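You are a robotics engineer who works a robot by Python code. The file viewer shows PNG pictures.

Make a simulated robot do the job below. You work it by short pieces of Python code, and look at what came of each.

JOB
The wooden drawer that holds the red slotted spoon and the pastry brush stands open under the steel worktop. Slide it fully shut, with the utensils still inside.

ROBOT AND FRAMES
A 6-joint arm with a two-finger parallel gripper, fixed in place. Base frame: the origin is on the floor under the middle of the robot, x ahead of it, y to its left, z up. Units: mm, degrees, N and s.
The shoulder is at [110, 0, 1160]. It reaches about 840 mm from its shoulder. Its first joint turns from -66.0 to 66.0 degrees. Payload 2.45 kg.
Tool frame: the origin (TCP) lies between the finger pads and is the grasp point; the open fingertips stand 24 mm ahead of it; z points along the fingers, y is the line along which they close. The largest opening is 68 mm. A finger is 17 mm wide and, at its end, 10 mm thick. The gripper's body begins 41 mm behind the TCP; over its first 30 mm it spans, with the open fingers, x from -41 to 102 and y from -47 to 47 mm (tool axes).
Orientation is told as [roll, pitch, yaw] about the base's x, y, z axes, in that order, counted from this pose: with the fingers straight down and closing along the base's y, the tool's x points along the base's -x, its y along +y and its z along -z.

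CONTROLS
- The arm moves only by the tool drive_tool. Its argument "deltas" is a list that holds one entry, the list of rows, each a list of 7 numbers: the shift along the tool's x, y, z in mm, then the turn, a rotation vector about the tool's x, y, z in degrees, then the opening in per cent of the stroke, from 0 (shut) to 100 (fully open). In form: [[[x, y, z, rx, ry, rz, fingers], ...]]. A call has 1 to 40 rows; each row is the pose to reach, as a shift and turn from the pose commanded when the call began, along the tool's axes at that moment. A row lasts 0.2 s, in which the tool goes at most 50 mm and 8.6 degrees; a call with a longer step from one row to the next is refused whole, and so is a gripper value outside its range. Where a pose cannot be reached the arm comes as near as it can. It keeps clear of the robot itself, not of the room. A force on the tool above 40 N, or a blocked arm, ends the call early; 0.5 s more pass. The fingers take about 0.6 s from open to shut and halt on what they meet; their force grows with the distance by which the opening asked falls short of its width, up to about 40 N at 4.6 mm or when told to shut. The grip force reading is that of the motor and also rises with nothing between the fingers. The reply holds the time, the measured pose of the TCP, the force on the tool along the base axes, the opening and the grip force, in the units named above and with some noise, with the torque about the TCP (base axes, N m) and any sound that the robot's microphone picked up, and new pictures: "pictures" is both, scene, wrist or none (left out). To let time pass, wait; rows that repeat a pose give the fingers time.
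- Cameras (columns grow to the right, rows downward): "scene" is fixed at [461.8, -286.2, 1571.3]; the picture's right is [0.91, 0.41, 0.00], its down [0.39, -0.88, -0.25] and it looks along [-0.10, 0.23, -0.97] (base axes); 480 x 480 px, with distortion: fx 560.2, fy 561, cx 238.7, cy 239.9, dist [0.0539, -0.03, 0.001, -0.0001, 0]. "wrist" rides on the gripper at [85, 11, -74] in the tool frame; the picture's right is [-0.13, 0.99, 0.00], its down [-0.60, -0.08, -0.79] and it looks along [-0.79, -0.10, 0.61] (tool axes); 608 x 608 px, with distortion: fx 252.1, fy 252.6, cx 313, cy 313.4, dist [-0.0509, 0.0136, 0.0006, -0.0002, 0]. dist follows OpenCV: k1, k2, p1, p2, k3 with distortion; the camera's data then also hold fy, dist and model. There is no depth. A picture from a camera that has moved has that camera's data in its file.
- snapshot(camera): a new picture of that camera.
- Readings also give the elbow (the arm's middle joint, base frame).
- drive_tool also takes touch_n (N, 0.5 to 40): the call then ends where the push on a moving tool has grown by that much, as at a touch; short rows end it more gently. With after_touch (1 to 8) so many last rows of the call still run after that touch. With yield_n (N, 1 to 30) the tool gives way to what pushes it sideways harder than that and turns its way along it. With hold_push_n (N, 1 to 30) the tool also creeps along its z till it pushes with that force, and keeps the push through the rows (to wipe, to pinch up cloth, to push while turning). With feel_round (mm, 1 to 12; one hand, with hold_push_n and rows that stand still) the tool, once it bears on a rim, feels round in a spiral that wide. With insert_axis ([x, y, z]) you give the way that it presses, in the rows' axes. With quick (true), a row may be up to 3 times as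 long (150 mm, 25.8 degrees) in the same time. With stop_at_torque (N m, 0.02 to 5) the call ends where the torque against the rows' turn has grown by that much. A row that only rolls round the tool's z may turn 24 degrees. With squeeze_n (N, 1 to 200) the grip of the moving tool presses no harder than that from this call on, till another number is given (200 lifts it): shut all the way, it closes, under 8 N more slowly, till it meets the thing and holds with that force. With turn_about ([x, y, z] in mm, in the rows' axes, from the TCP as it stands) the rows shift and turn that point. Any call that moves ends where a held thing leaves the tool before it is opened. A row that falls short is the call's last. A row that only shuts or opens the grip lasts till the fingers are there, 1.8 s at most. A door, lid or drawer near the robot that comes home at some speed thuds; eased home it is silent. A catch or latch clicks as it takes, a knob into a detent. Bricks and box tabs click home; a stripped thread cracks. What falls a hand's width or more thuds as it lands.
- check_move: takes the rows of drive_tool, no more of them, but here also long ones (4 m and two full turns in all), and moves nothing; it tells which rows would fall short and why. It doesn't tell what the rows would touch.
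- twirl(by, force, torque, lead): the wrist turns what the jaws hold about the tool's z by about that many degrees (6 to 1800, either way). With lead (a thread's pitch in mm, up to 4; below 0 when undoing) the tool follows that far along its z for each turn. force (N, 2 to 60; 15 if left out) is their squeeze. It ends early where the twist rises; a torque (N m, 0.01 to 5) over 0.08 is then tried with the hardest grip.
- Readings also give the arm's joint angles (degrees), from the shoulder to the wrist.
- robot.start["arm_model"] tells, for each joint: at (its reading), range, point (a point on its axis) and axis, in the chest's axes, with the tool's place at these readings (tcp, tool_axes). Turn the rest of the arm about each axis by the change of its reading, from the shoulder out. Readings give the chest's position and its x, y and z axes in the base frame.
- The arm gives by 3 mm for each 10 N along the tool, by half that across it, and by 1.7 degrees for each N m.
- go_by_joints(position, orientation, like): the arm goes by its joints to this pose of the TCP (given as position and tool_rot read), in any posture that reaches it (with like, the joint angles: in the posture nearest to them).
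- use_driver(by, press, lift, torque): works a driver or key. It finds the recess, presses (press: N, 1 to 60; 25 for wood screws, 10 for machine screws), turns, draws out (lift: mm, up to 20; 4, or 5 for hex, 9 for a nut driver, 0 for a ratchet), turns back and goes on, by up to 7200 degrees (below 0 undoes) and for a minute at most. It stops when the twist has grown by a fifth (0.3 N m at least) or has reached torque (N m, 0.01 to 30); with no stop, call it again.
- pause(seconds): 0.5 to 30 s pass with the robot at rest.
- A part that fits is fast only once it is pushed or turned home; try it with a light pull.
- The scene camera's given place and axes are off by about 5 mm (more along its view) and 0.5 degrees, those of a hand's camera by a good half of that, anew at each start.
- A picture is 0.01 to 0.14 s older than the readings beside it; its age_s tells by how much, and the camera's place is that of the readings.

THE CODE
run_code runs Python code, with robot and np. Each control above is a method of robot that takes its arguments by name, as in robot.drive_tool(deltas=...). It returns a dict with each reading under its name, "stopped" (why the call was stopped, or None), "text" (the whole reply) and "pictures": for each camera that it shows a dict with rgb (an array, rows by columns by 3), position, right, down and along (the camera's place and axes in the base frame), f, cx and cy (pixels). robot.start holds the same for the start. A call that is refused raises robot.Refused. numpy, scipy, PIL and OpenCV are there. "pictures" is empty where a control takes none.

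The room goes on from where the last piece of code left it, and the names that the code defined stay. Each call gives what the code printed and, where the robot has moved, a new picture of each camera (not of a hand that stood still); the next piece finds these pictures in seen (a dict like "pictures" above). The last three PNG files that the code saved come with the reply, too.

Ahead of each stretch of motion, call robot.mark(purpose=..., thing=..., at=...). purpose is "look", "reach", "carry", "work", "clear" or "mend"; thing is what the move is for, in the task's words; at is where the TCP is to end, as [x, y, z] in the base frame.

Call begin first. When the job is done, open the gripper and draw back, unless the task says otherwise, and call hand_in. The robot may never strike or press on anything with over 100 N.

Request:
begin()

```text
The code runs in /workdir/runs/start0.
t: 0.0
position: [375.1, -472.5, 841.1]
tool_rot: [0.1, 0.0, 0.1]
force: [0.6, 0.7, 0.3]
ft_torque: [-0.03, 0.01, -0.01]
grip_width: 68.1
gripper_force: 0.2
joint angles: [60.7, 65.8, 0.0, 74.5, 0.0, 39.6, -60.7]
elbow: [260.0, -259.9, 1262.8]
chest position: [109.2, -0.0, 1158.7]
chest axes: [[1.0, 0.0004, 0.0], [-0.0004, 1.0, 0.0], [0.0, 0.0, 1.0]]
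at 0 s; pictures: scene, wrist
```

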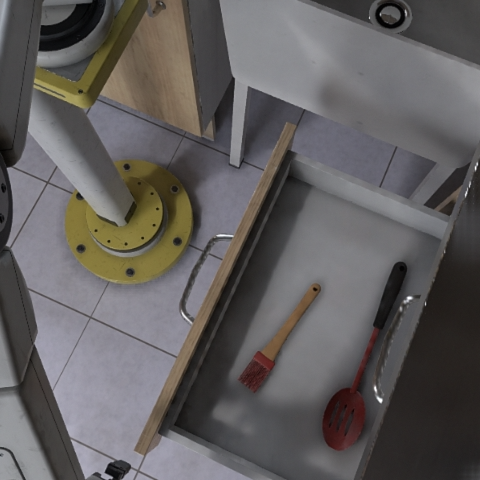

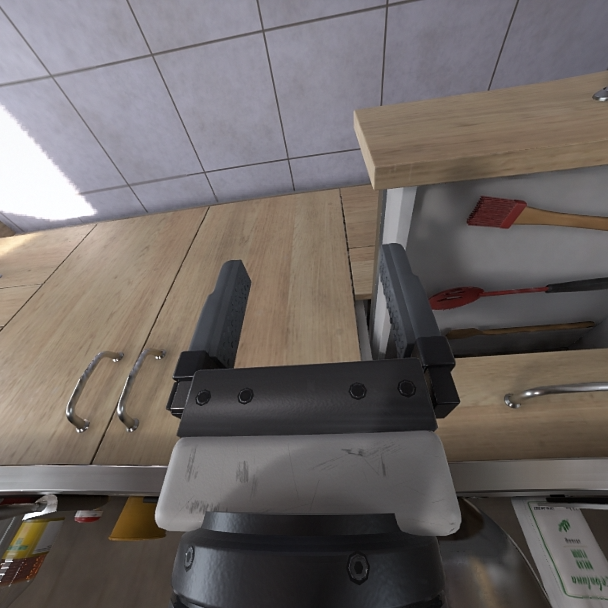

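```python
import cv2
from PIL import Image
st=robot.start
print(st.keys())
print(st['text'] if 'text' in st else '')
print(st['arm_model'])
for k,v in st['pictures'].items():
    print(k,{a:b for a,b in v.items() if a!='rgb'})
    im=Image.fromarray(v['rgb']); im.resize((im.width*2,im.height*2),Image.LANCZOS).save(f'{k}0.png')
```

```text
dict_keys(['stopped', 'text', 't', 'position', 'tool_rot', 'force', 'ft_torque', 'grip_width', 'gripper_force', 'joint angles', 'elbow', 'chest position', 'chest axes', 'pictures', 'arm_model'])
t: 0.0
position: [375.1, -472.5, 841.1]
tool_rot: [0.1, 0.0, 0.1]
force: [0.6, 0.7, 0.3]
ft_torque: [-0.03, 0.01, -0.01]
grip_width: 68.1
gripper_force: 0.2
joint angles: [60.7, 65.8, 0.0, 74.5, 0.0, 39.6, -60.7]
elbow: [260.0, -259.9, 1262.8]
chest position: [109.2, -0.0, 1158.7]
chest axes: [[1.0, 0.0004, 0.0], [-0.0004, 1.0, 0.0], [0.0, 0.0, 1.0]]
{'at': [60.69, 65.85, 0.0, 74.51, -0.01, 39.64, -60.7], 'range': [[-64.0, 64.0], [-18.0, 155.0], [0.0, 0.0], [2.0, 147.0], [-164.0, 164.0], [-115.0, 115.0], [-172.0, 172.0]], 'point': [[0.0, 0.0, -118.0], [0.0, 0.0, 0.0], [42.5, -75.6, 38.9], [147.3, -262.3, 103.5], [192.4, -342.6, 37.2], [265.3, -472.5, -142.5], [265.3, -472.5, -208.5]], 'axis': [[0.0, 0.0, -1.0], [0.872, 0.4895, 0.0], [0.0, 0.0, 0.0], [0.872, 0.4895, 0.0], [0.3124, -0.5564, -0.77], [0.8719, 0.4896, -0.0001], [0.0, -0.0001, -1.0]], 'slides': [False, False, False, False, False, False, False], 'tcp': [265.2, -472.5, -319.5], 'tool_axes': [[-1.0, -0.0004, 0.0], [-0.0004, 1.0, -0.0001], [0.0, -0.0001, -1.0]]}
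scene {'position': array([ 461.8, -286.2, 1571.3]), 'right': array([0.9131, 0.4077, 0.    ]), 'down': array([ 0.3945, -0.8834, -0.2529]), 'along': array([-0.1031,  0.2309, -0.9675]), 'f': 560.2, 'cx': 238.7, 'cy': 239.9, 'fy': 561.0, 'dist': array([ 0.0539, -0.03  ,  0.001 , -0.0001,  0.    ]), 'model': 'radial', 'age_s': 0.024}
wrist {'position': array([ 290.8, -460.4,  915.1]), 'right': array([1.294e-01, 9.916e-01, 3.000e-04]), 'down': array([ 0.604 , -0.079 ,  0.7931]), 'along': array([ 0.7864, -0.1024, -0.6091]), 'f': 252.1, 'cx': 313.0, 'cy': 313.4, 'fy': 252.6, 'dist': array([-0.0509,  0.0136,  0.0006, -0.0002,  0.    ]), 'model': 'radial', 'age_s': 0.02}
at 0 s; pictures: scene0.png, wrist0.png
```

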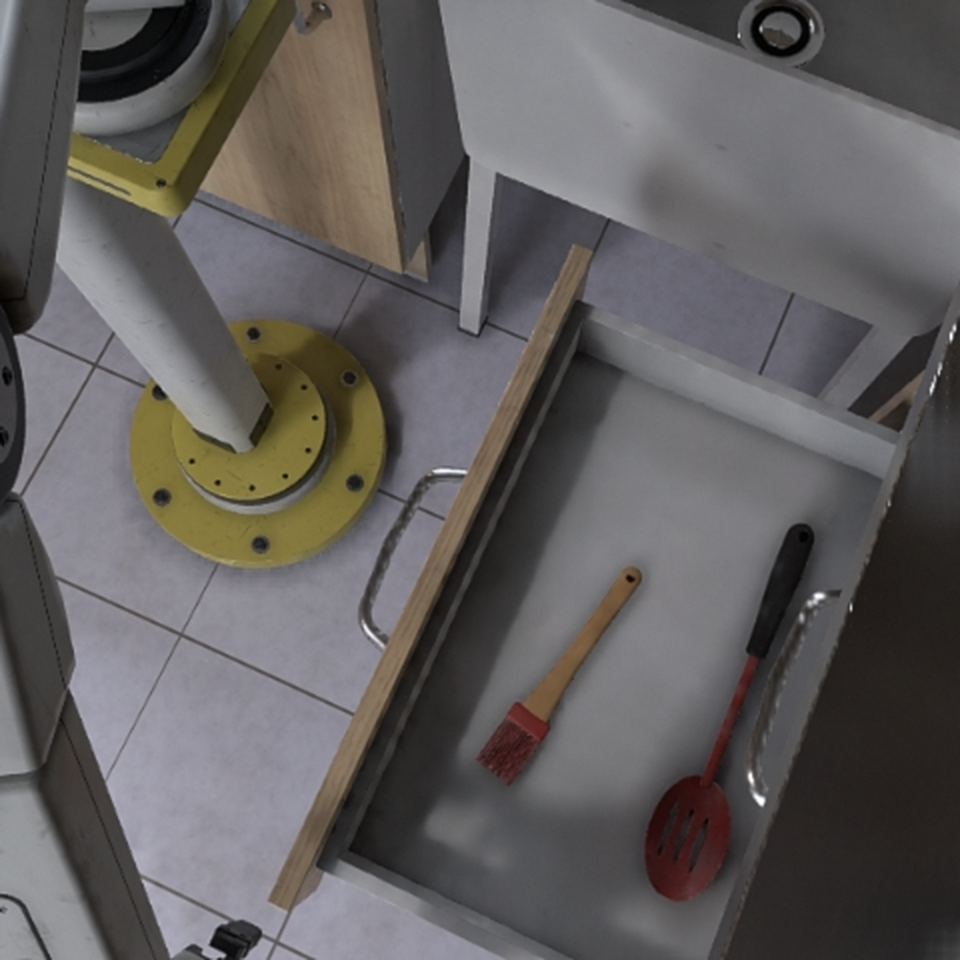

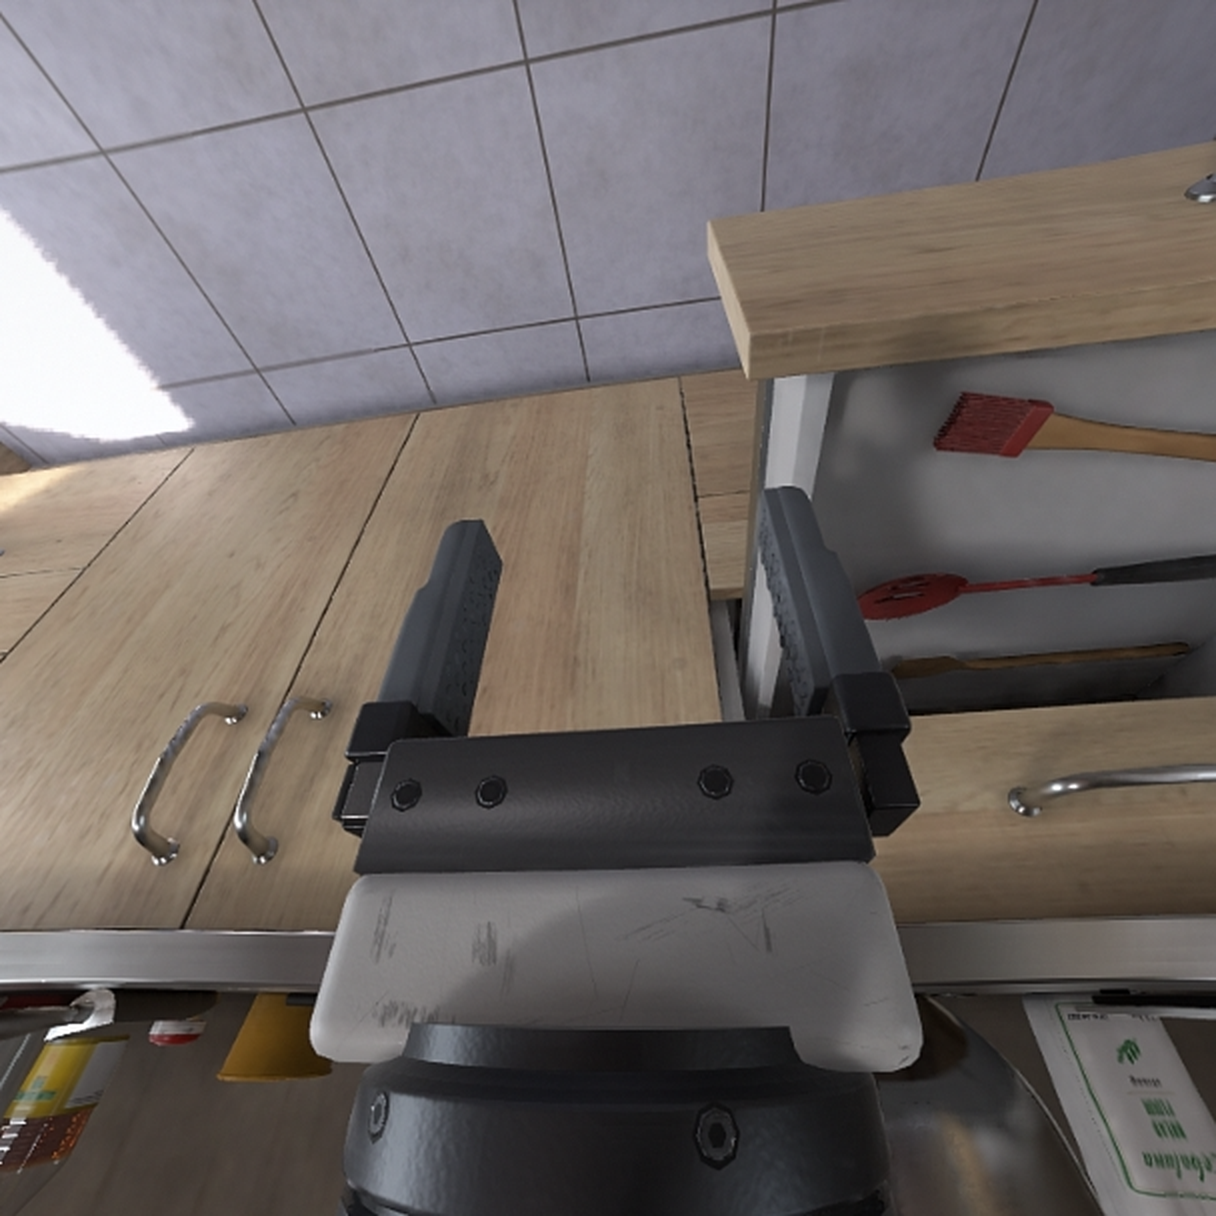

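```python
def ray(c,u,v):
    K=np.array([[c['f'],0,c['cx']],[0,c['fy'],c['cy']],[0,0,1]])
    p=cv2.undistortPoints(np.array([[[u,v]]],float),K,np.array(c['dist'])).ravel()
    d=p[0]*np.array(c['right'])+p[1]*np.array(c['down'])+np.array(c['along'])
    return np.array(c['position'],float),d/np.linalg.norm(d)
def tri(*rs):
    A=np.zeros((3,3));b=np.zeros(3)
    for o,d in rs:
        M=np.eye(3)-np.outer(d,d);A+=M;b+=M@o
    p=np.linalg.solve(A,b)
    return p.round(1),[round(float(np.linalg.norm(np.cross(p-o,d))),1) for o,d in rs]
def onp(c,u,v,ax,val):
    o,d=ray(c,u,v);return (o+d*(val-o[ax])/d[ax]).round(1)
def proj(c,p):
    q=np.array(p,float)-c['position'];v=np.array([q@c['right'],q@c['down'],q@c['along']])
    K=np.array([[c['f'],0,c['cx']],[0,c['fy'],c['cy']],[0,0,1]])
    return cv2.projectPoints(v[None],np.zeros(3),np.zeros(3),K,np.array(c['dist']))[0].ravel()
S=st['pictures']['scene'];W=st['pictures']['wrist']
h=lambda p:((p[0]-.5)/2,(p[1]-.5)/2)
for n,a,b in [('top outer',(271,900),(752,336)),('top inner',(290,909),(750,378)),('brush1',(476,760),(962,392)),('brush2',(510,785),(934,446)),('handle',(390,648),(1203,190)),('up handle',(765,802),(1022,800)),('spoon neck',(757,657),(1096,577))]:
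    print(n,tri(ray(S,*h(a)),ray(W,*h(b))))
Image.fromarray(S['rgb']).crop((120,200,300,480)).resize((720,1120),Image.BICUBIC).save('a.png')
Image.fromarray(W['rgb']).crop((330,50,608,330)).resize((1112,1120),Image.BICUBIC).save('b.png')
Image.fromarray(W['rgb']).crop((330,250,608,530)).resize((1112,1120),Image.BICUBIC).save('c.png')
```

```text
top outer (array([ 366.2, -424.3,  735.2]), [4.0, 4.0])
top inner (array([ 380.7, -424.2,  735.5]), [3.9, 3.9])
brush1 (array([ 458.3, -278.8,  627.3]), [3.6, 3.6])
brush2 (array([ 491.2, -285.7,  631.7]), [3.8, 3.8])
handle (array([ 362.3, -228. ,  653. ]), [6.9, 6.9])
up handle (array([ 644.5, -233.3,  807.5]), [9.9, 9.9])
spoon neck (array([ 635.4, -107.1,  633.5]), [1.7, 1.7])
at 0 s; pictures: a.png, b.png, c.png
```

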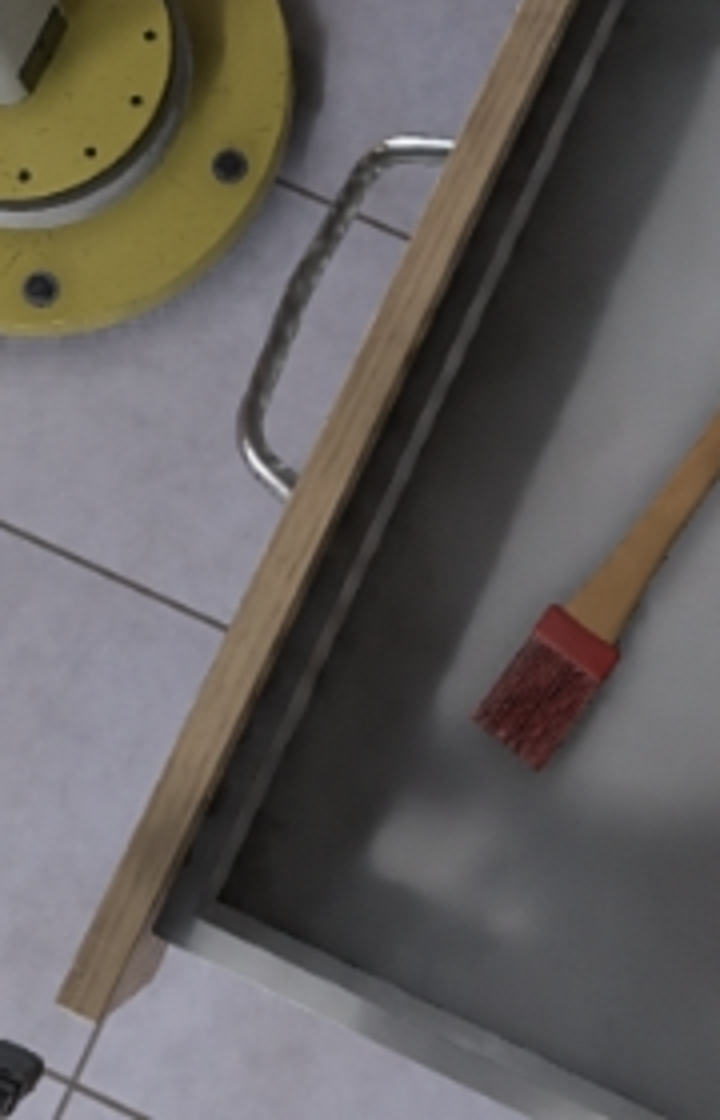

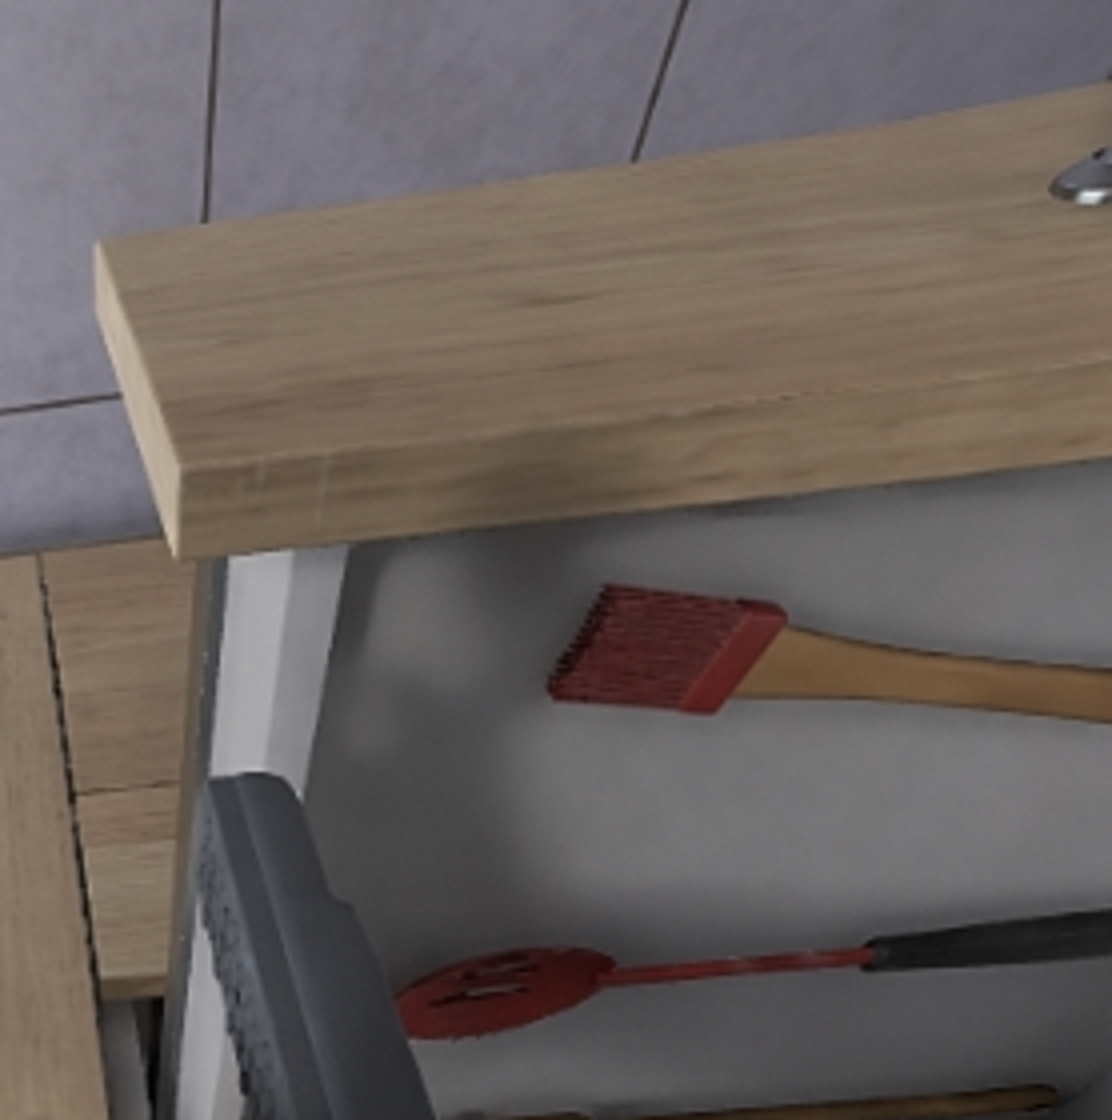

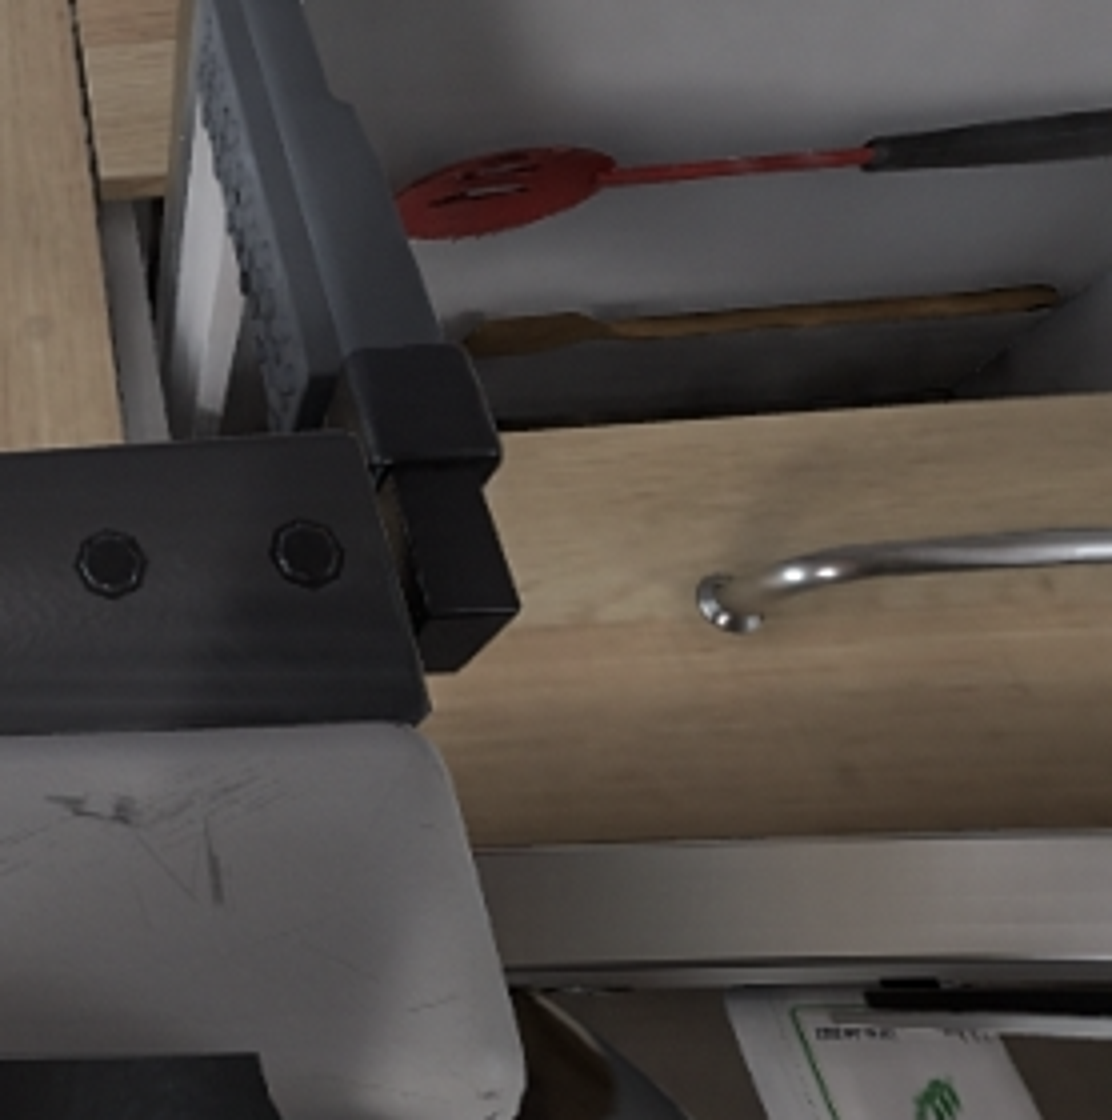

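```python
for z in (725,735):
  print('z',z)
  for n,a in [('outer -y',(271,900)),('inner -y',(290,909)),('outer +y',(574,245)),('inner +y',(593,251))]:
    print(n,onp(S,*h(a),2,z))
  for n,a in [('w outer',(752,333)),('w outer2',(1210,279)),('w inner',(750,378)),('w inner2',(1210,331)),('upper bottom edge',(912,716)),('ube2',(1210,697))]:
    print(n,onp(W,*h(a),2,z))
print('bottom corner',onp(W,*h((709,222)),0,366),onp(W,*h((1210,143)),0,366),'handle base',onp(W,*h((1207,190)),0,366))
for a in [(468,474),(437,473),(400,525),(364,615),(385,645)]: print('handle',onp(S,*h(a),2,660))
for a in [(322,868),(540,958),(585,302),(895,432)]: print('side',onp(S,*h(a),2,705))
for a in [(835,597),(812,600),(778,680),(753,770),(765,802)]: print('uphandle',onp(S,*h(a),2,805))
for x in (660,680):
  for a in [(1022,800),(912,716),(1210,697),(900,922),(1210,915),(0,930),(320,932),(0,985),(1210,978),(712,590),(700,495),(680,378),(420,412)]: print(x,a,onp(W,*h(a),0,x))
for a in [(722,958),(850,605),(955,310)]: print('worktop',onp(S,*h(a),2,910))
```

```text
z 725
outer -y [ 362.9 -422.6  725. ]
inner -y [ 377.8 -422.5  725. ]
outer +y [362.3 130.8 725. ]
inner +y [378.7 132.2 725. ]
w outer [ 371.8 -425.8  725. ]
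w outer2 [ 371.9 -274.   725. ]
w inner [ 388.2 -425.7  725. ]
w inner2 [ 389.6 -260.9  725. ]
upper bottom edge [ 684.7 -275.5  725. ]
ube2 [686.6 -41.8 725. ]
z 735
outer -y [ 364.1 -421.   735. ]
inner -y [ 378.8 -420.8  735. ]
outer +y [363.5 125.9 735. ]
inner +y [379.7 127.3 735. ]
w outer [ 367.5 -427.7  735. ]
w outer2 [ 367.6 -283.8  735. ]
w inner [ 383.1 -427.5  735. ]
w inner2 [ 384.4 -271.4  735. ]
upper bottom edge [ 664.  -285.3  735. ]
ube2 [665.8 -63.8 735. ]
bottom corner [ 366.  -428.6  606.3] [ 366.  -197.   600.9] handle base [ 366.  -237.2  660.8]
handle [354.8 -67.1 660. ]
handle [330.7 -77.  660. ]
handle [ 321.2 -130.2  660. ]
handle [ 326.2 -209.8  660. ]
handle [ 352.1 -224.7  660. ]
side [ 384.6 -391.6  705. ]
side [ 553.2 -382.3  705. ]
side [388.4  96.8 705. ]
side [658.9  93.7 705. ]
uphandle [636.9 -78.9 805. ]
uphandle [623.3 -87.2 805. ]
uphandle [ 620.7 -147.5  805. ]
uphandle [ 625.7 -209.1  805. ]
uphandle [ 639.7 -224.7  805. ]
660 (1022, 800) [ 660.  -235.4  805. ]
660 (912, 716) [ 660.  -287.1  736.9]
660 (1210, 697) [660.  -70.  737.8]
660 (900, 922) [ 660.  -338.4  874.7]
660 (1210, 915) [ 660.  -161.6  876.7]
660 (0, 930) [ 660.  -994.9  873.4]
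660 (320, 932) [ 660.  -724.5  875.4]
660 (0, 985) [ 660.  -963.   907.1]
660 (1210, 978) [ 660.  -181.5  906.5]
660 (712, 590) [ 660.  -425.6  592.3]
660 (700, 495) [ 660. -424.  448.]
660 (680, 378) [ 660.  -428.   169.8]
660 (420, 412) [ 660.  -838.   167.1]
680 (1022, 800) [ 680.  -223.2  799. ]
680 (912, 716) [ 680.  -277.7  727.3]
680 (1210, 697) [680.  -48.8 728.2]
680 (900, 922) [ 680.  -331.7  872.5]
680 (1210, 915) [ 680.  -145.4  874.6]
680 (0, 930) [  680.  -1023.9   871.1]
680 (320, 932) [ 680.  -738.8  873.2]
680 (0, 985) [ 680.  -990.3  906.7]
680 (1210, 978) [ 680.  -166.4  906.1]
680 (712, 590) [ 680.  -423.7  574.8]
680 (700, 495) [ 680.  -422.1  422.7]
680 (680, 378) [ 680.  -426.2  129.5]
680 (420, 412) [ 680.  -858.4  126.6]
worktop [ 621.7 -318.8  910. ]
worktop [ 622.4 -108.2  910. ]
worktop [620.3  95.2 910. ]
at 0 s; pictures: none, as the robot has not moved
```

```python
from scipy.spatial.transform import Rotation as Rot, Slerp
R0=np.diag([-1.,1,-1])
def Rm(rpy): return Rot.from_euler('xyz',rpy,degrees=True).as_matrix()@R0
def rows(p0,Ra,poses):
    return [[[*map(float,Ra.T@(np.array(p)-p0)),*map(float,Rot.from_matrix(Ra.T@R).as_rotvec(degrees=True)),float(g)] for p,R,g in poses]]
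for z in (900,950,1000,1040): print(z,onp(S,*h((172,208)),2,z),onp(S,*h((170,220)),2,z-200),onp(S,*h((60,262)),2,z-200))
print('base',onp(S,*h((258,444)),2,15),onp(S,*h((245,450)),2,80))
p0=np.array(st['position']);Ra=Rm(st['tool_rot'])
TH=32
P=[p0,np.array([335,-350,841.]),np.array([272,-142,830.]),np.array([278,-142,675.])]
N=16
path=[]
for i in range(1,N+1):
    u=i/N;s=0.5*(3*u*u-2*u**3)+0.5*(0.5-0.5*np.cos(np.pi*u))
    p=(1-s)**3*P[0]+3*s*(1-s)**2*P[1]+3*s*s*(1-s)*P[2]+s**3*P[3]
    R=Rm([0,-TH*s**1.5,0])
    path.append((p,R,max(0,100-100*i/6)))
    wc=p-177*R[:,2]
    print(p.round(),(p+24*R[:,2]).round(),wc.round(),round(np.degrees(np.arctan2(-wc[1],wc[0]-110)),1))
rw=rows(p0,Ra,path)
print(robot.check_move(deltas=rw)['text'])
Rp=Rm([0,-TH,0])
print(robot.check_move(deltas=rows(p0,Ra,path+[(np.array([x,-142,668.]),Rp,0) for x in (300,400,500,610)]))['text'])
```

```text
900 [131.5 -39.2 900. ] [ 36.7  23.7 700. ] [-28.7 -48.4 700. ]
950 [156.1 -57.6 950. ] [ 61.1   5.9 750. ] [-5.00e-01 -6.21e+01  7.50e+02]
1000 [ 180.7  -76.  1000. ] [ 85.5 -11.9 800. ] [ 27.6 -75.7 800. ]
1040 [ 200.3  -90.7 1040. ] [105.  -26.1 840. ] [ 50.2 -86.6 840. ]
base [-16.3   5.2  15. ] [ -8.7 -22.   80. ]
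[ 374. -469.  841.] [ 374. -469.  817.] [ 374. -469. 1018.] 60.6
[ 370. -457.  841.] [ 370. -457.  817.] [ 369. -457. 1018.] 60.4
[ 364. -438.  841.] [ 364. -438.  817.] [ 361. -438. 1018.] 60.2
[ 356. -412.  840.] [ 356. -412.  816.] [ 350. -412. 1017.] 59.8
[ 345. -379.  838.] [ 347. -379.  814.] [ 335. -379. 1014.] 59.4
[ 334. -342.  834.] [ 336. -342.  810.] [ 316. -342. 1010.] 58.9
[ 321. -301.  827.] [ 325. -301.  803.] [ 296. -301. 1002.] 58.3
[ 309. -261.  816.] [ 314. -261.  793.] [ 275. -261.  990.] 57.8
[ 299. -225.  801.] [ 305. -225.  778.] [ 254. -225.  972.] 57.4
[ 290. -194.  782.] [ 297. -194.  759.] [ 234. -194.  950.] 57.3
[ 284. -171.  760.] [ 292. -171.  738.] [ 218. -171.  924.] 57.7
[ 280. -155.  736.] [ 290. -155.  714.] [ 205. -155.  896.] 58.6
[ 278. -147.  713.] [ 289. -147.  692.] [ 195. -147.  869.] 59.8
[ 278. -143.  693.] [ 290. -143.  672.] [ 189. -143.  846.] 61.1
[ 278. -142.  680.] [ 290. -142.  659.] [ 185. -142.  831.] 62.1
[ 278. -142.  675.] [ 291. -142.  655.] [ 184. -142.  825.] 62.4
would fall short: row 9, 10, 11, 12, 13, 14, 15, 16 (row 9: joint 6 at its end (1 is at the shoulder); short by 36.0 mm and 3.0 degrees; another posture of the arm reaches the last pose)
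would fall short: row 9, 10, 11, 12, 13, 14, 15, 16, 17, 18, 19, 20 (row 9: joint 6 at its end (1 is at the shoulder); short by 36.0 mm and 3.0 degrees; another posture of the arm reaches the last pose)
at 0 s; pictures: scene, wrist
```

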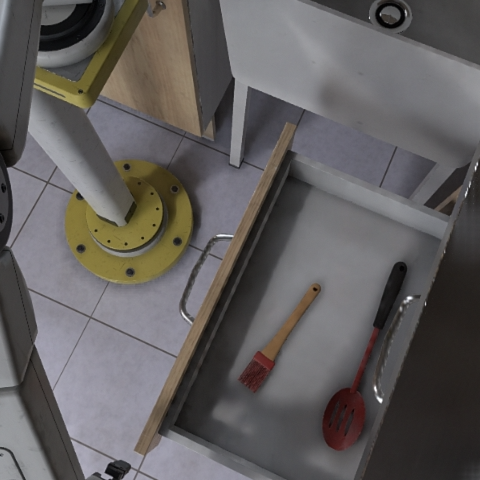

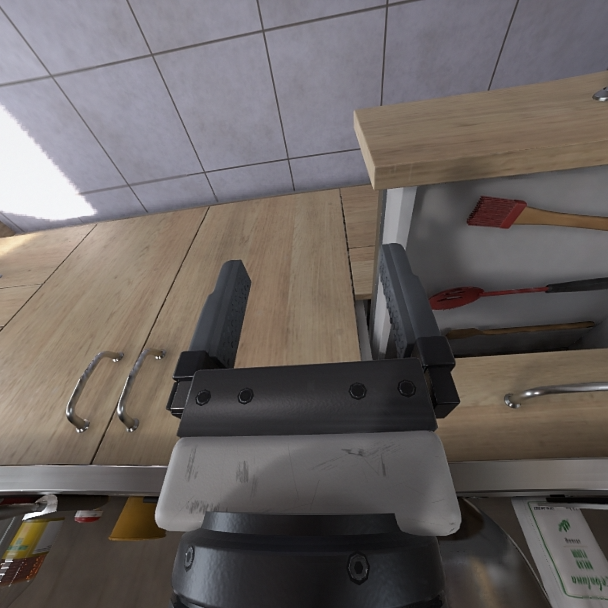

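```python
from scipy.optimize import least_squares
am=st['arm_model'];C=np.array(st['chest position'])
def fk(q,pts=False):
    R=np.eye(3);t=np.zeros(3);out=[]
    for i in range(7):
        a=np.array(am['axis'][i]);pt=np.array(am['point'][i]);out.append(R@pt+t+C)
        if np.linalg.norm(a)<.5: continue
        Ri=Rot.from_rotvec(a/np.linalg.norm(a)*np.radians(q[i]-am['at'][i])).as_matrix()
        t=t+R@(pt-Ri@pt);R=R@Ri
    p=R@np.array(am['tcp'])+t+C;Rt=R@np.array(am['tool_axes']).T
    return (p,Rt,out) if pts else (p,Rt)
def ik(p,R,q0):
    def f(x):
        a,b=fk(np.insert(x,2,0));return np.r_[a-p,300*Rot.from_matrix(b@R.T).as_rotvec()]
    r=least_squares(f,np.delete(q0,2));return np.insert(r.x,2,0)
q0=np.array(st['joint angles']);print(fk(q0)[0])
for TH in (32,38):
  q=np.array([60,80,0,115,-30,-30,-30.])
  for x in (280,300,350,400,450,500,550,600,615):
    q=ik(np.array([x,-142,670.]),Rm([0,-TH,0]),q);print(TH,x,q.round(1),fk(q,True)[2][3].round())
```

```text
[ 374.56762663 -472.95170265  839.71522445]
32 280 [ 61.5  90.4   0.  121.1 -35.3 -53.8 -34.7] [ 260. -278. 1128.]
32 300 [ 55.7  89.5   0.  120.1 -32.8 -53.9 -30.4] [ 288. -262. 1133.]
32 350 [ 44.   87.2   0.  116.8 -28.  -51.7 -21.1] [ 338. -221. 1145.]
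32 400 [ 35.8  85.3   0.  112.1 -25.  -47.1 -13.8] [ 367. -186. 1156.]
32 450 [ 29.9  84.1   0.  106.2 -23.6 -41.2  -7.8] [ 385. -159. 1163.]
32 500 [ 25.6  83.8   0.   99.1 -23.7 -34.6  -2.2] [ 396. -137. 1164.]
32 550 [ 22.3  84.6   0.   90.6 -25.6 -27.7   3.9] [ 404. -120. 1160.]
32 600 [ 19.7  86.7   0.   80.6 -30.8 -20.4  12.3] [ 409. -107. 1149.]
32 615 [ 19.   87.5   0.   77.2 -33.6 -18.2  16. ] [ 410. -104. 1144.]
38 280 [ 66.5  92.8   0.  119.7 -41.8 -57.8 -35.6] [ 235. -289. 1114.]
38 300 [ 60.1  92.    0.  118.9 -38.6 -58.8 -31.3] [ 267. -273. 1119.]
38 350 [ 47.1  89.8   0.  115.9 -32.1 -58.1 -22. ] [ 325. -232. 1131.]
38 400 [ 38.   87.7   0.  111.7 -27.8 -54.4 -14.6] [ 360. -196. 1143.]
38 450 [ 31.5  86.2   0.  106.2 -25.2 -49.   -8.6] [ 380. -166. 1151.]
38 500 [ 26.7  85.7   0.   99.5 -24.1 -42.7  -3.4] [ 393. -143. 1154.]
38 550 [ 23.2  86.2   0.   91.4 -24.5 -35.8   1.6] [ 402. -125. 1151.]
38 600 [ 20.4  87.8   0.   81.8 -26.7 -28.5   7.5] [ 407. -111. 1142.]
38 615 [ 19.7  88.6   0.   78.6 -28.  -26.2   9.7] [ 408. -107. 1138.]
at 0 s; pictures: none, as the robot has not moved
```

```python
TH=32;Rp=Rm([0,-TH,0])
q1=ik(np.array([280,-144,674.]),Rp,np.array([60,90,0,120,-35,-54,-34.]))
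qa=np.array(am['at'],float);pa,Rk=fk(qa)
sm=lambda u:(lambda v:3*v*v-2*v**3)(np.clip(u,0,1))
N=16;path=[];last=pa;lR=Rk
for i in range(1,N+1):
    u=i/N;s=sm(u)
    q=qa+(q1-qa)*s
    q[1]=qa[1]+(q1[1]-qa[1])*s**1.6
    w=sm((u-0.5)/0.5)
    for j in (0,4,6): q[j]=qa[j]+(q1[j]-qa[j])*w
    p,R=fk(q);path.append((p,R,max(0,100-100*i/6)))
    print(q.round(1),p.round(),(p+24*R[:,2]).round(),round(np.linalg.norm(p-last)),round(np.degrees(Rot.from_matrix(R@lR.T).magnitude()),1),Rot.from_matrix(R@R0).as_euler('xyz',degrees=True).round(1));last=p;lR=R
rw=rows(pa,Rk,path)
print(robot.check_move(deltas=rw)['text'])
print(robot.check_move(deltas=rows(pa,Rk,path+[(np.array([x,-144,670.]),Rp,0) for x in (300,400,500,610)]))['text'])
```

```text
[ 60.7  65.9   0.   75.   -0.   38.6 -60.7] [ 374. -472.  837.] [ 374. -472.  813.] 3 0.5 [-0.4 -0.2  0. ]
[ 60.7  66.    0.   76.5  -0.   35.6 -60.7] [ 373. -469.  829.] [ 373. -470.  805.] 8 1.3 [-1.6 -0.9  0. ]
[ 60.7  66.4   0.   78.9  -0.   31.  -60.7] [ 370. -464.  817.] [ 371. -466.  793.] 14 1.9 [-3.2 -1.8  0.1]
[ 60.7  67.1   0.   81.9  -0.   25.1 -60.7] [ 365. -456.  800.] [ 366. -458.  777.] 19 2.2 [-5.2 -2.9  0.2]
[ 60.7  68.1   0.   85.5  -0.   18.  -60.7] [ 358. -444.  780.] [ 360. -447.  757.] 25 2.4 [-7.3 -4.1  0.3]
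[ 60.7  69.6   0.   89.4  -0.   10.2 -60.7] [ 349. -427.  758.] [ 351. -431.  734.] 29 2.4 [-9.4 -5.2  0.5]
[ 60.7  71.5   0.   93.7  -0.    1.8 -60.7] [ 337. -405.  735.] [ 339. -410.  712.] 33 2.3 [-11.4  -6.3   0.7]
[ 60.7  73.7   0.   98.1  -0.   -6.9 -60.7] [ 322. -380.  714.] [ 326. -385.  691.] 36 2.1 [-13.3  -7.3   0.9]
[ 60.7  76.1   0.  102.5  -1.5 -15.6 -59.6] [ 307. -351.  695.] [ 311. -357.  672.] 38 1.9 [-14.8  -8.5   1.5]
[ 60.9  78.8   0.  106.8  -5.6 -24.  -56.6] [ 294. -318.  680.] [ 299. -324.  657.] 39 2.4 [-15.3 -10.5   2.6]
[ 61.1  81.4   0.  110.8 -11.3 -31.9 -52.5] [ 285. -281.  670.] [ 291. -287.  647.] 39 3.7 [-14.6 -13.9   3.8]
[ 61.3  83.9   0.  114.3 -17.8 -38.9 -47.7] [ 281. -243.  665.] [ 289. -247.  643.] 39 5.1 [-12.5 -18.4   4.4]
[ 61.5  86.2   0.  117.3 -24.3 -44.9 -42.9] [ 279. -205.  665.] [ 289. -209.  643.] 37 5.9 [ -9.1 -23.4   3.9]
[ 61.7  88.    0.  119.7 -30.  -49.5 -38.8] [ 279. -174.  668.] [ 291. -175.  647.] 32 5.8 [ -5.  -27.8   2.4]
[ 61.8  89.2   0.  121.2 -34.  -52.4 -35.8] [ 280. -152.  672.] [ 292. -152.  651.] 22 4.3 [ -1.5 -30.9   0.8]
[ 61.9  89.6   0.  121.7 -35.6 -53.5 -34.7] [ 280. -144.  674.] [ 293. -144.  654.] 8 1.7 [  0. -32.  -0.]
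every row is in reach
every row is in reach
at 0 s; pictures: scene, wrist
```

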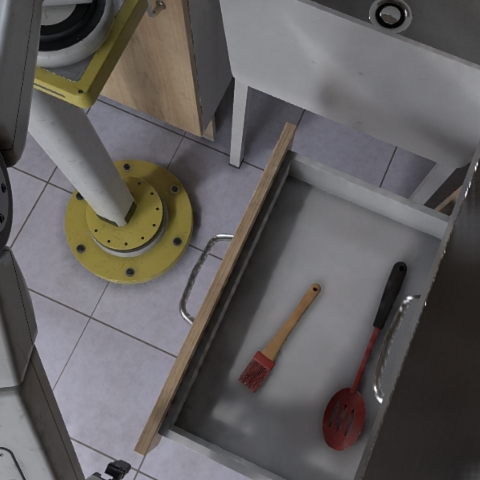

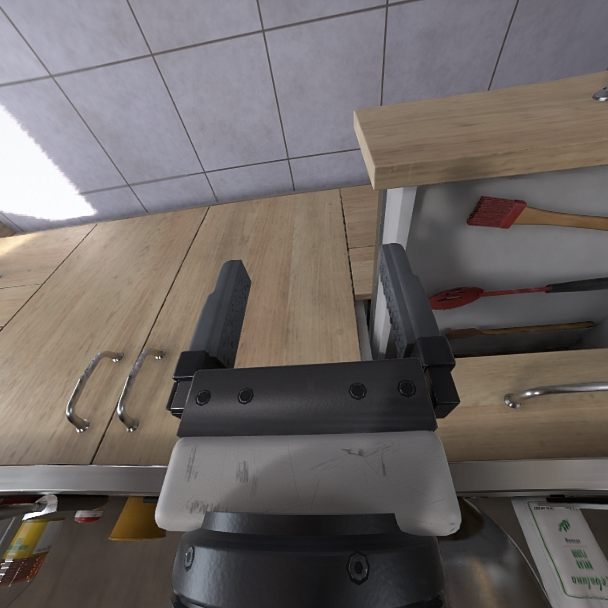

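```python
import itertools
def boxpts(x,y,z): return np.array(list(itertools.product(np.linspace(*x,6),np.linspace(*y,6),np.linspace(*z,6))))
G=np.vstack([boxpts((-9,9),(-20,20),(-41,24)),boxpts((-41,102),(-47,47),(-95,-41)),boxpts((-50,50),(-50,50),(-180,-95))])
def dbox(P,lo,hi): return np.linalg.norm(np.maximum(0,np.maximum(np.array(lo)-P,P-np.array(hi))),axis=1).min()
pe=np.array([280,-144,674.])
P=[pa,np.array([322,-385,835.]),np.array([268,-225,770.]),pe]
N=16;path=[];last=pa;lR=Rk;q=qa.copy()
for i in range(1,N+1):
    u=i/N;s=sm(u)
    p=(1-s)**3*P[0]+3*s*(1-s)**2*P[1]+3*s*s*(1-s)*P[2]+s**3*P[3]
    q[5]=qa[5]+(q1[5]-qa[5])*s
    w=sm((u-0.47)/0.53)
    for j in (4,6): q[j]=qa[j]+(q1[j]-qa[j])*w
    def f(x):
        qq=q.copy();qq[[0,1,3]]=x;return fk(qq)[0]-p
    q[[0,1,3]]=least_squares(f,q[[0,1,3]]).x
    p,R=fk(q);path.append((p,R,max(0,100-100*i/5)))
    Pw=p+G@R.T
    print(q.round(1),p.round(),round(np.linalg.norm(p-last)),round(np.degrees(Rot.from_matrix(R@lR.T).magnitude()),1),Rot.from_matrix(R@R0).as_euler('xyz',degrees=True).round(1),'clear',round(dbox(Pw,[362,-428,600],[660,130,737])),round(dbox(Pw,[315,-235,650],[365,-65,670])));last=p;lR=R
rw=rows(pa,Rk,path)
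print(robot.check_move(deltas=rw)['text'])
print(robot.check_move(deltas=rows(pa,Rk,path+[(np.array([x,-144,670.]),Rp,0) for x in (300,400,500,610)]))['text'])
```

```text
[ 60.7  65.3   0.   75.8  -0.   38.6 -60.7] [ 373. -470.  839.] 3 0.3 [-0.3 -0.1  0. ] clear 81 259
[ 60.7  63.7   0.   79.5  -0.   35.6 -60.7] [ 368. -461.  838.] 10 0.8 [-1.  -0.5  0. ] clear 78 251
[ 60.7  61.6   0.   85.   -0.   31.  -60.7] [ 360. -447.  837.] 16 1.2 [-2.  -1.1  0.1] clear 75 239
[ 60.6  59.3   0.   91.8  -0.   25.1 -60.7] [ 350. -427.  833.] 22 1.5 [-3.4 -1.9  0.2] clear 71 221
[ 60.3  57.2   0.   99.2  -0.   18.  -60.7] [ 339. -402.  827.] 28 1.7 [-4.8 -2.7  0.5] clear 66 198
[ 59.8  56.    0.  106.6  -0.   10.2 -60.7] [ 326. -372.  818.] 33 1.8 [-6.3 -3.5  1.2] clear 61 171
[ 58.9  55.9   0.  113.5  -0.    1.8 -60.7] [ 314. -340.  806.] 37 1.8 [-7.7 -4.3  2.1] clear 57 141
[ 57.6  57.2   0.  119.4  -0.3  -6.9 -60.5] [ 303. -306.  791.] 39 1.9 [-9.  -5.   3.6] clear 56 109
[ 56.3  60.1   0.  123.9  -2.9 -15.6 -58.6] [ 294. -272.  774.] 39 2.5 [-9.8 -6.2  5.7] clear 58 81
[ 55.3  64.4   0.  126.8  -7.4 -24.  -55.3] [ 286. -240.  755.] 38 3.1 [-9.8 -8.5  7.8] clear 61 62
[ 55.2  69.6   0.  128.  -13.1 -31.9 -51.2] [ 281. -211.  735.] 35 4.0 [ -9.1 -12.2   8.9] clear 64 46
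[ 56.2  75.2   0.  127.6 -19.3 -38.9 -46.6] [ 279. -187.  717.] 31 5.1 [ -7.5 -17.2   8.4] clear 63 33
[ 57.8  80.6   0.  126.1 -25.4 -44.9 -42.2] [ 278. -168.  700.] 25 5.9 [ -5.4 -22.5   6.4] clear 62 22
[ 59.7  85.2   0.  124.1 -30.6 -49.5 -38.4] [ 279. -155.  686.] 19 5.6 [ -2.9 -27.3   3.6] clear 63 16
[ 61.3  88.4   0.  122.4 -34.2 -52.4 -35.7] [ 280. -147.  677.] 12 4.1 [ -0.9 -30.7   1.1] clear 62 15
[ 61.9  89.6   0.  121.7 -35.6 -53.5 -34.7] [ 280. -144.  674.] 4 1.6 [  0. -32.  -0.] clear 62 15
every row is in reach
every row is in reach
at 0 s; pictures: scene, wrist
```

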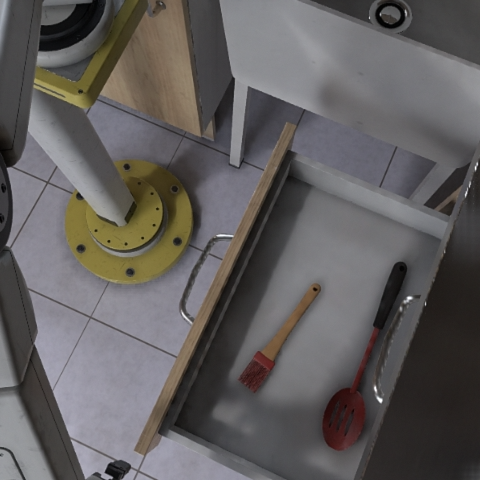

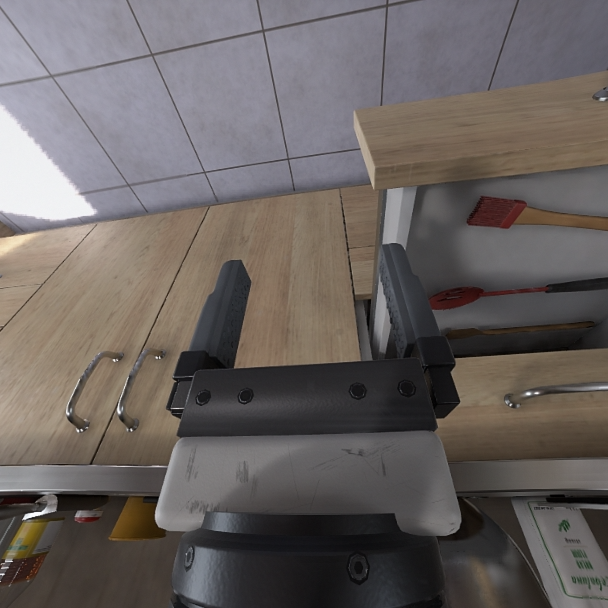

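```python
robot.mark(purpose='reach',thing='handle of the open wooden drawer',at=[280,-144,674])
r=robot.drive_tool(deltas=rw)
print(r['text'])
```

```text
t: 3.6
position: [280.8, -143.2, 674.6]
tool_rot: [-0.2, -32.2, 0.0]
force: [0.2, -0.2, 0.4]
ft_torque: [0.02, -0.01, 0.01]
grip_width: 0.2
gripper_force: 30.5
joint angles: [62.0, 89.8, 0.0, 121.6, -35.7, -53.7, -34.9]
elbow: [258.2, -279.4, 1133.0]
joints allow a turn about the tool's z of: [200.0, -130.0]
chest position: [109.2, -0.0, 1158.7]
chest axes: [[1.0, 0.0, 0.0], [0.0, 1.0, 0.0], [0.0, 0.0, 1.0]]
at 4 s; pictures: scene, wrist
```

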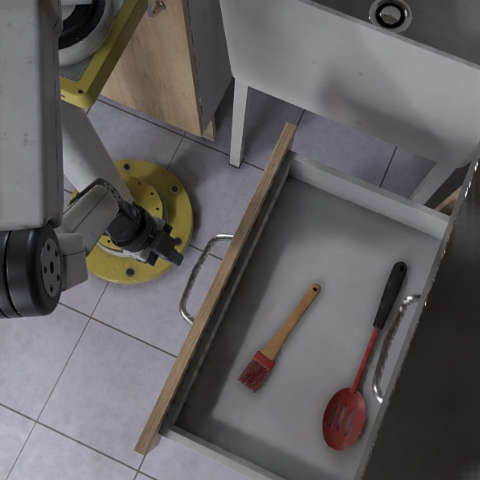

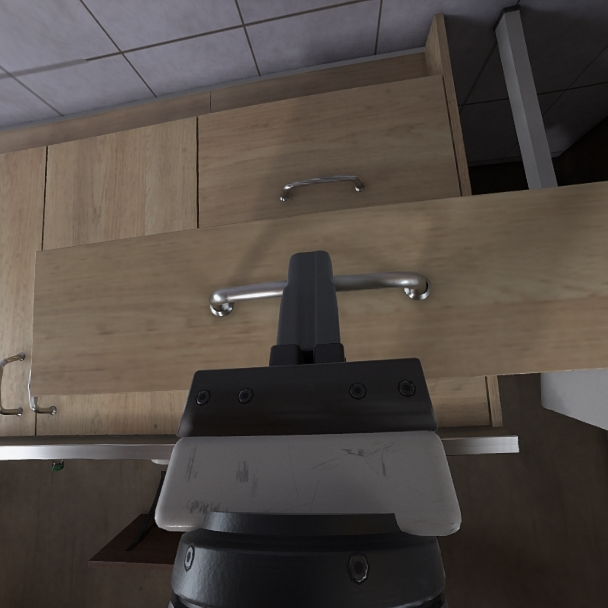

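```python
W1=seen['wrist'];S1=seen['scene'];print(W1['position'])
print('top corner',tri(ray(W,*h((752,333))),ray(W1,31,396)))
print('bottom corner',tri(ray(W,*h((709,222))),ray(W1,36,251)))
print('handle base',tri(ray(W,*h((1207,190))),ray(W1,221,307)))
for a in [(221,307),(417,290)]: print(onp(W1,*a,0,367))
for a in [(280,288),(340,283)]: print('bar',onp(W1,*a,0,324))
print('door handle bases',tri(ray(W,*h((320,709))),ray(W1,21,356)),tri(ray(W,*h((262,851))),ray(W1,20,411)))
print('door bottom corner',tri(ray(W,*h((680,378))),ray(W1,197,116)),tri(ray(W,*h((420,412))),ray(W1,47,146)))
print('tip in scene',proj(S1,np.array(r['position'])+24*Rp[:,2]))
Image.fromarray(S1['rgb']).crop((120,200,260,340)).resize((840,840),Image.BICUBIC).save('a.png')
```

```text
[ 168.7 -132.7  690.9]
top corner (array([ 371. , -426.1,  727.5]), [0.3, 0.3])
bottom corner (array([ 370.7, -426.6,  586.8]), [0.0, 0.0])
handle base (array([ 368. , -232.4,  658.3]), [2.1, 2.1])
[ 367.  -230.1  660. ]
[367.  -71.5 659.7]
bar [ 324.  -168.9  657.8]
bar [ 324.  -130.7  658.1]
door handle bases (array([ 621.6, -784.1,  698.7]), [21.4, 21.4]) (array([ 623.5, -786. ,  813.3]), [21.7, 21.7])
door bottom corner (array([ 667.8, -427.6,  152.6]), [0.8, 0.8]) (array([ 667. , -843.8,  154.9]), [1.0, 1.0])
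tip in scene [181.68331681 263.38432601]
at 4 s; pictures: a.png
```

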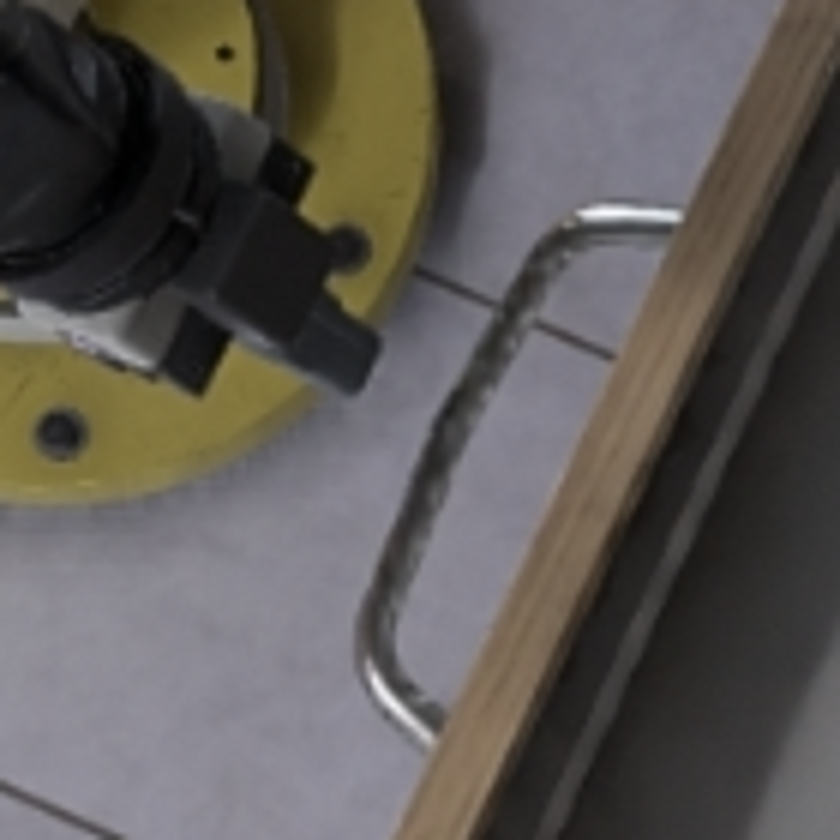

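```python
pc=np.array(r['position']);Rc=Rm(r['tool_rot'])
xs=[285,293,300,306,312,319,329,343]+list(np.linspace(361,543,10))+[559,571,579,584,586]
zs=[669,662,659.5]+[659]*(len(xs)-3)
ys=list(np.linspace(-144,-147,3))+[-147]*(len(xs)-3)
path=[(np.array([x,y,z],float),Rc,0) for x,y,z in zip(xs,ys,zs)]
rw=rows(pc,Rc,path)
c=robot.check_move(deltas=rw)['text'];print(c)
if 'every row' in c:
    robot.mark(purpose='work',thing='slide the wooden drawer shut',at=[606,-147,659])
    r=robot.drive_tool(deltas=rw);print(r['text'],r['stopped'])
```

```text
every row is in reach
t: 8.5
position: [584.2, -146.9, 657.7]
tool_rot: [-0.2, -32.1, -0.1]
force: [-3.2, -0.2, -2.6]
ft_torque: [-0.01, 0.04, -0.02]
grip_width: 0.2
gripper_force: 30.9
joint angles: [21.0, 88.3, 0.0, 81.1, -29.6, -22.4, 9.7]
elbow: [407.3, -114.9, 1139.1]
joints allow a turn about the tool's z of: [160.0, -180.0]
chest position: [109.2, -0.0, 1158.7]
chest axes: [[1.0, 0.0, 0.0], [0.0, 1.0, 0.0], [0.0, 0.0, 1.0]] None
at 9 s; pictures: scene, wrist
```

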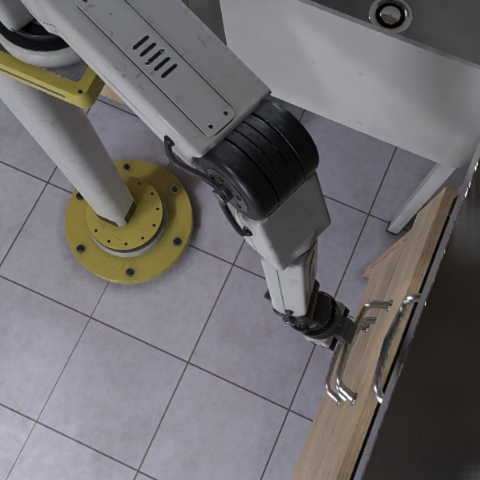

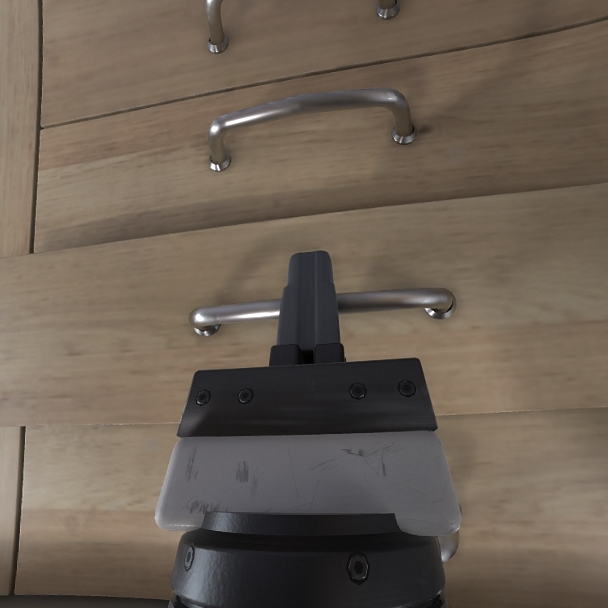

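```python
pc=np.array(r['position'])
ds=[3,7,11,14,17,19,21,23,25,27,29,31,33]
rw=rows(pc,Rc,[(pc+[d,0,0],Rc,0) for d in ds])
robot.mark(purpose='work',thing='ease the wooden drawer fully shut',at=[606,-147,659])
r=robot.drive_tool(deltas=rw,touch_n=10);print(r['text'],r['stopped'])
```

```text
t: 11.8
position: [611.8, -146.3, 656.7]
tool_rot: [0.0, -31.6, 0.0]
force: [-1.1, 0.0, -1.5]
ft_torque: [-0.01, 0.0, 0.0]
grip_width: 0.2
gripper_force: 30.9
joint angles: [19.7, 90.1, 0.0, 74.6, -34.8, -17.9, 16.7]
elbow: [407.1, -109.0, 1130.8]
joints allow a turn about the tool's z of: [150.0, -190.0]
chest position: [109.2, -0.0, 1158.7]
chest axes: [[1.0, 0.0, 0.0], [0.0, 1.0, 0.0], [0.0, 0.0, 1.0]]
heard: click
stopped in row 13: the force on the tool changed by as much as was asked; the commanded pose now lies on the row's line, as far along as the tool got stopped in row 13: the force on the tool changed by as much as was asked; the commanded pose now lies on the row's line, as far along as the tool got
at 12 s; pictures: scene, wrist
```

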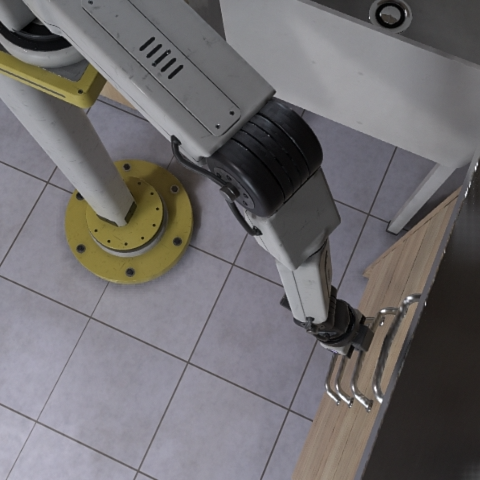

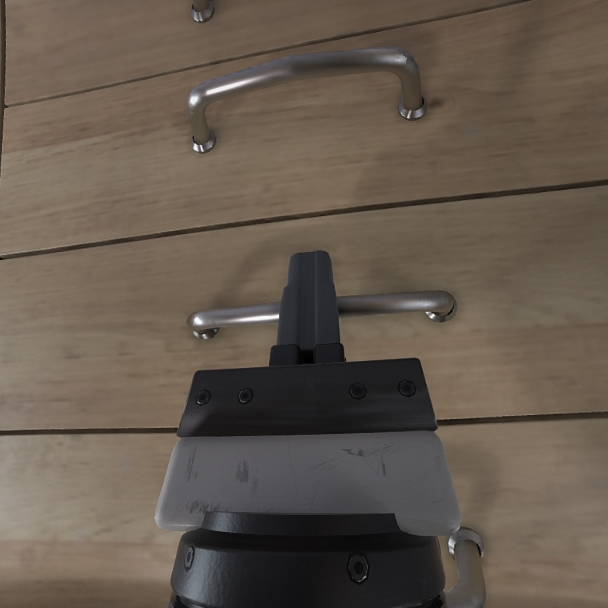

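```python
W2=seen['wrist'];S2=seen['scene']
for n,a,b in [('ours',(205,326),(440,307)),('below',(203,143),(412,109))]:
    A=onp(W2,*a,0,668);B=onp(W2,*b,0,668);print(n,A,B,B[1]-A[1])
print('upper',onp(W2,466,544,0,668))
Image.fromarray(S2['rgb']).crop((280,180,480,480)).resize((800,1200),Image.BICUBIC).save('a.png')
Image.fromarray(W2['rgb']).crop((160,80,500,360)).resize((1360,1120),Image.BICUBIC).save('b.png')
```

```text
ours [ 668.  -229.4  660. ] [668.  -69.8 659.5] 159.60000000000002
below [ 668.  -229.6  516.4] [668.  -70.4 515.1] 159.2
upper [668.  -69.2 802.9]
at 12 s; pictures: a.png, b.png
```

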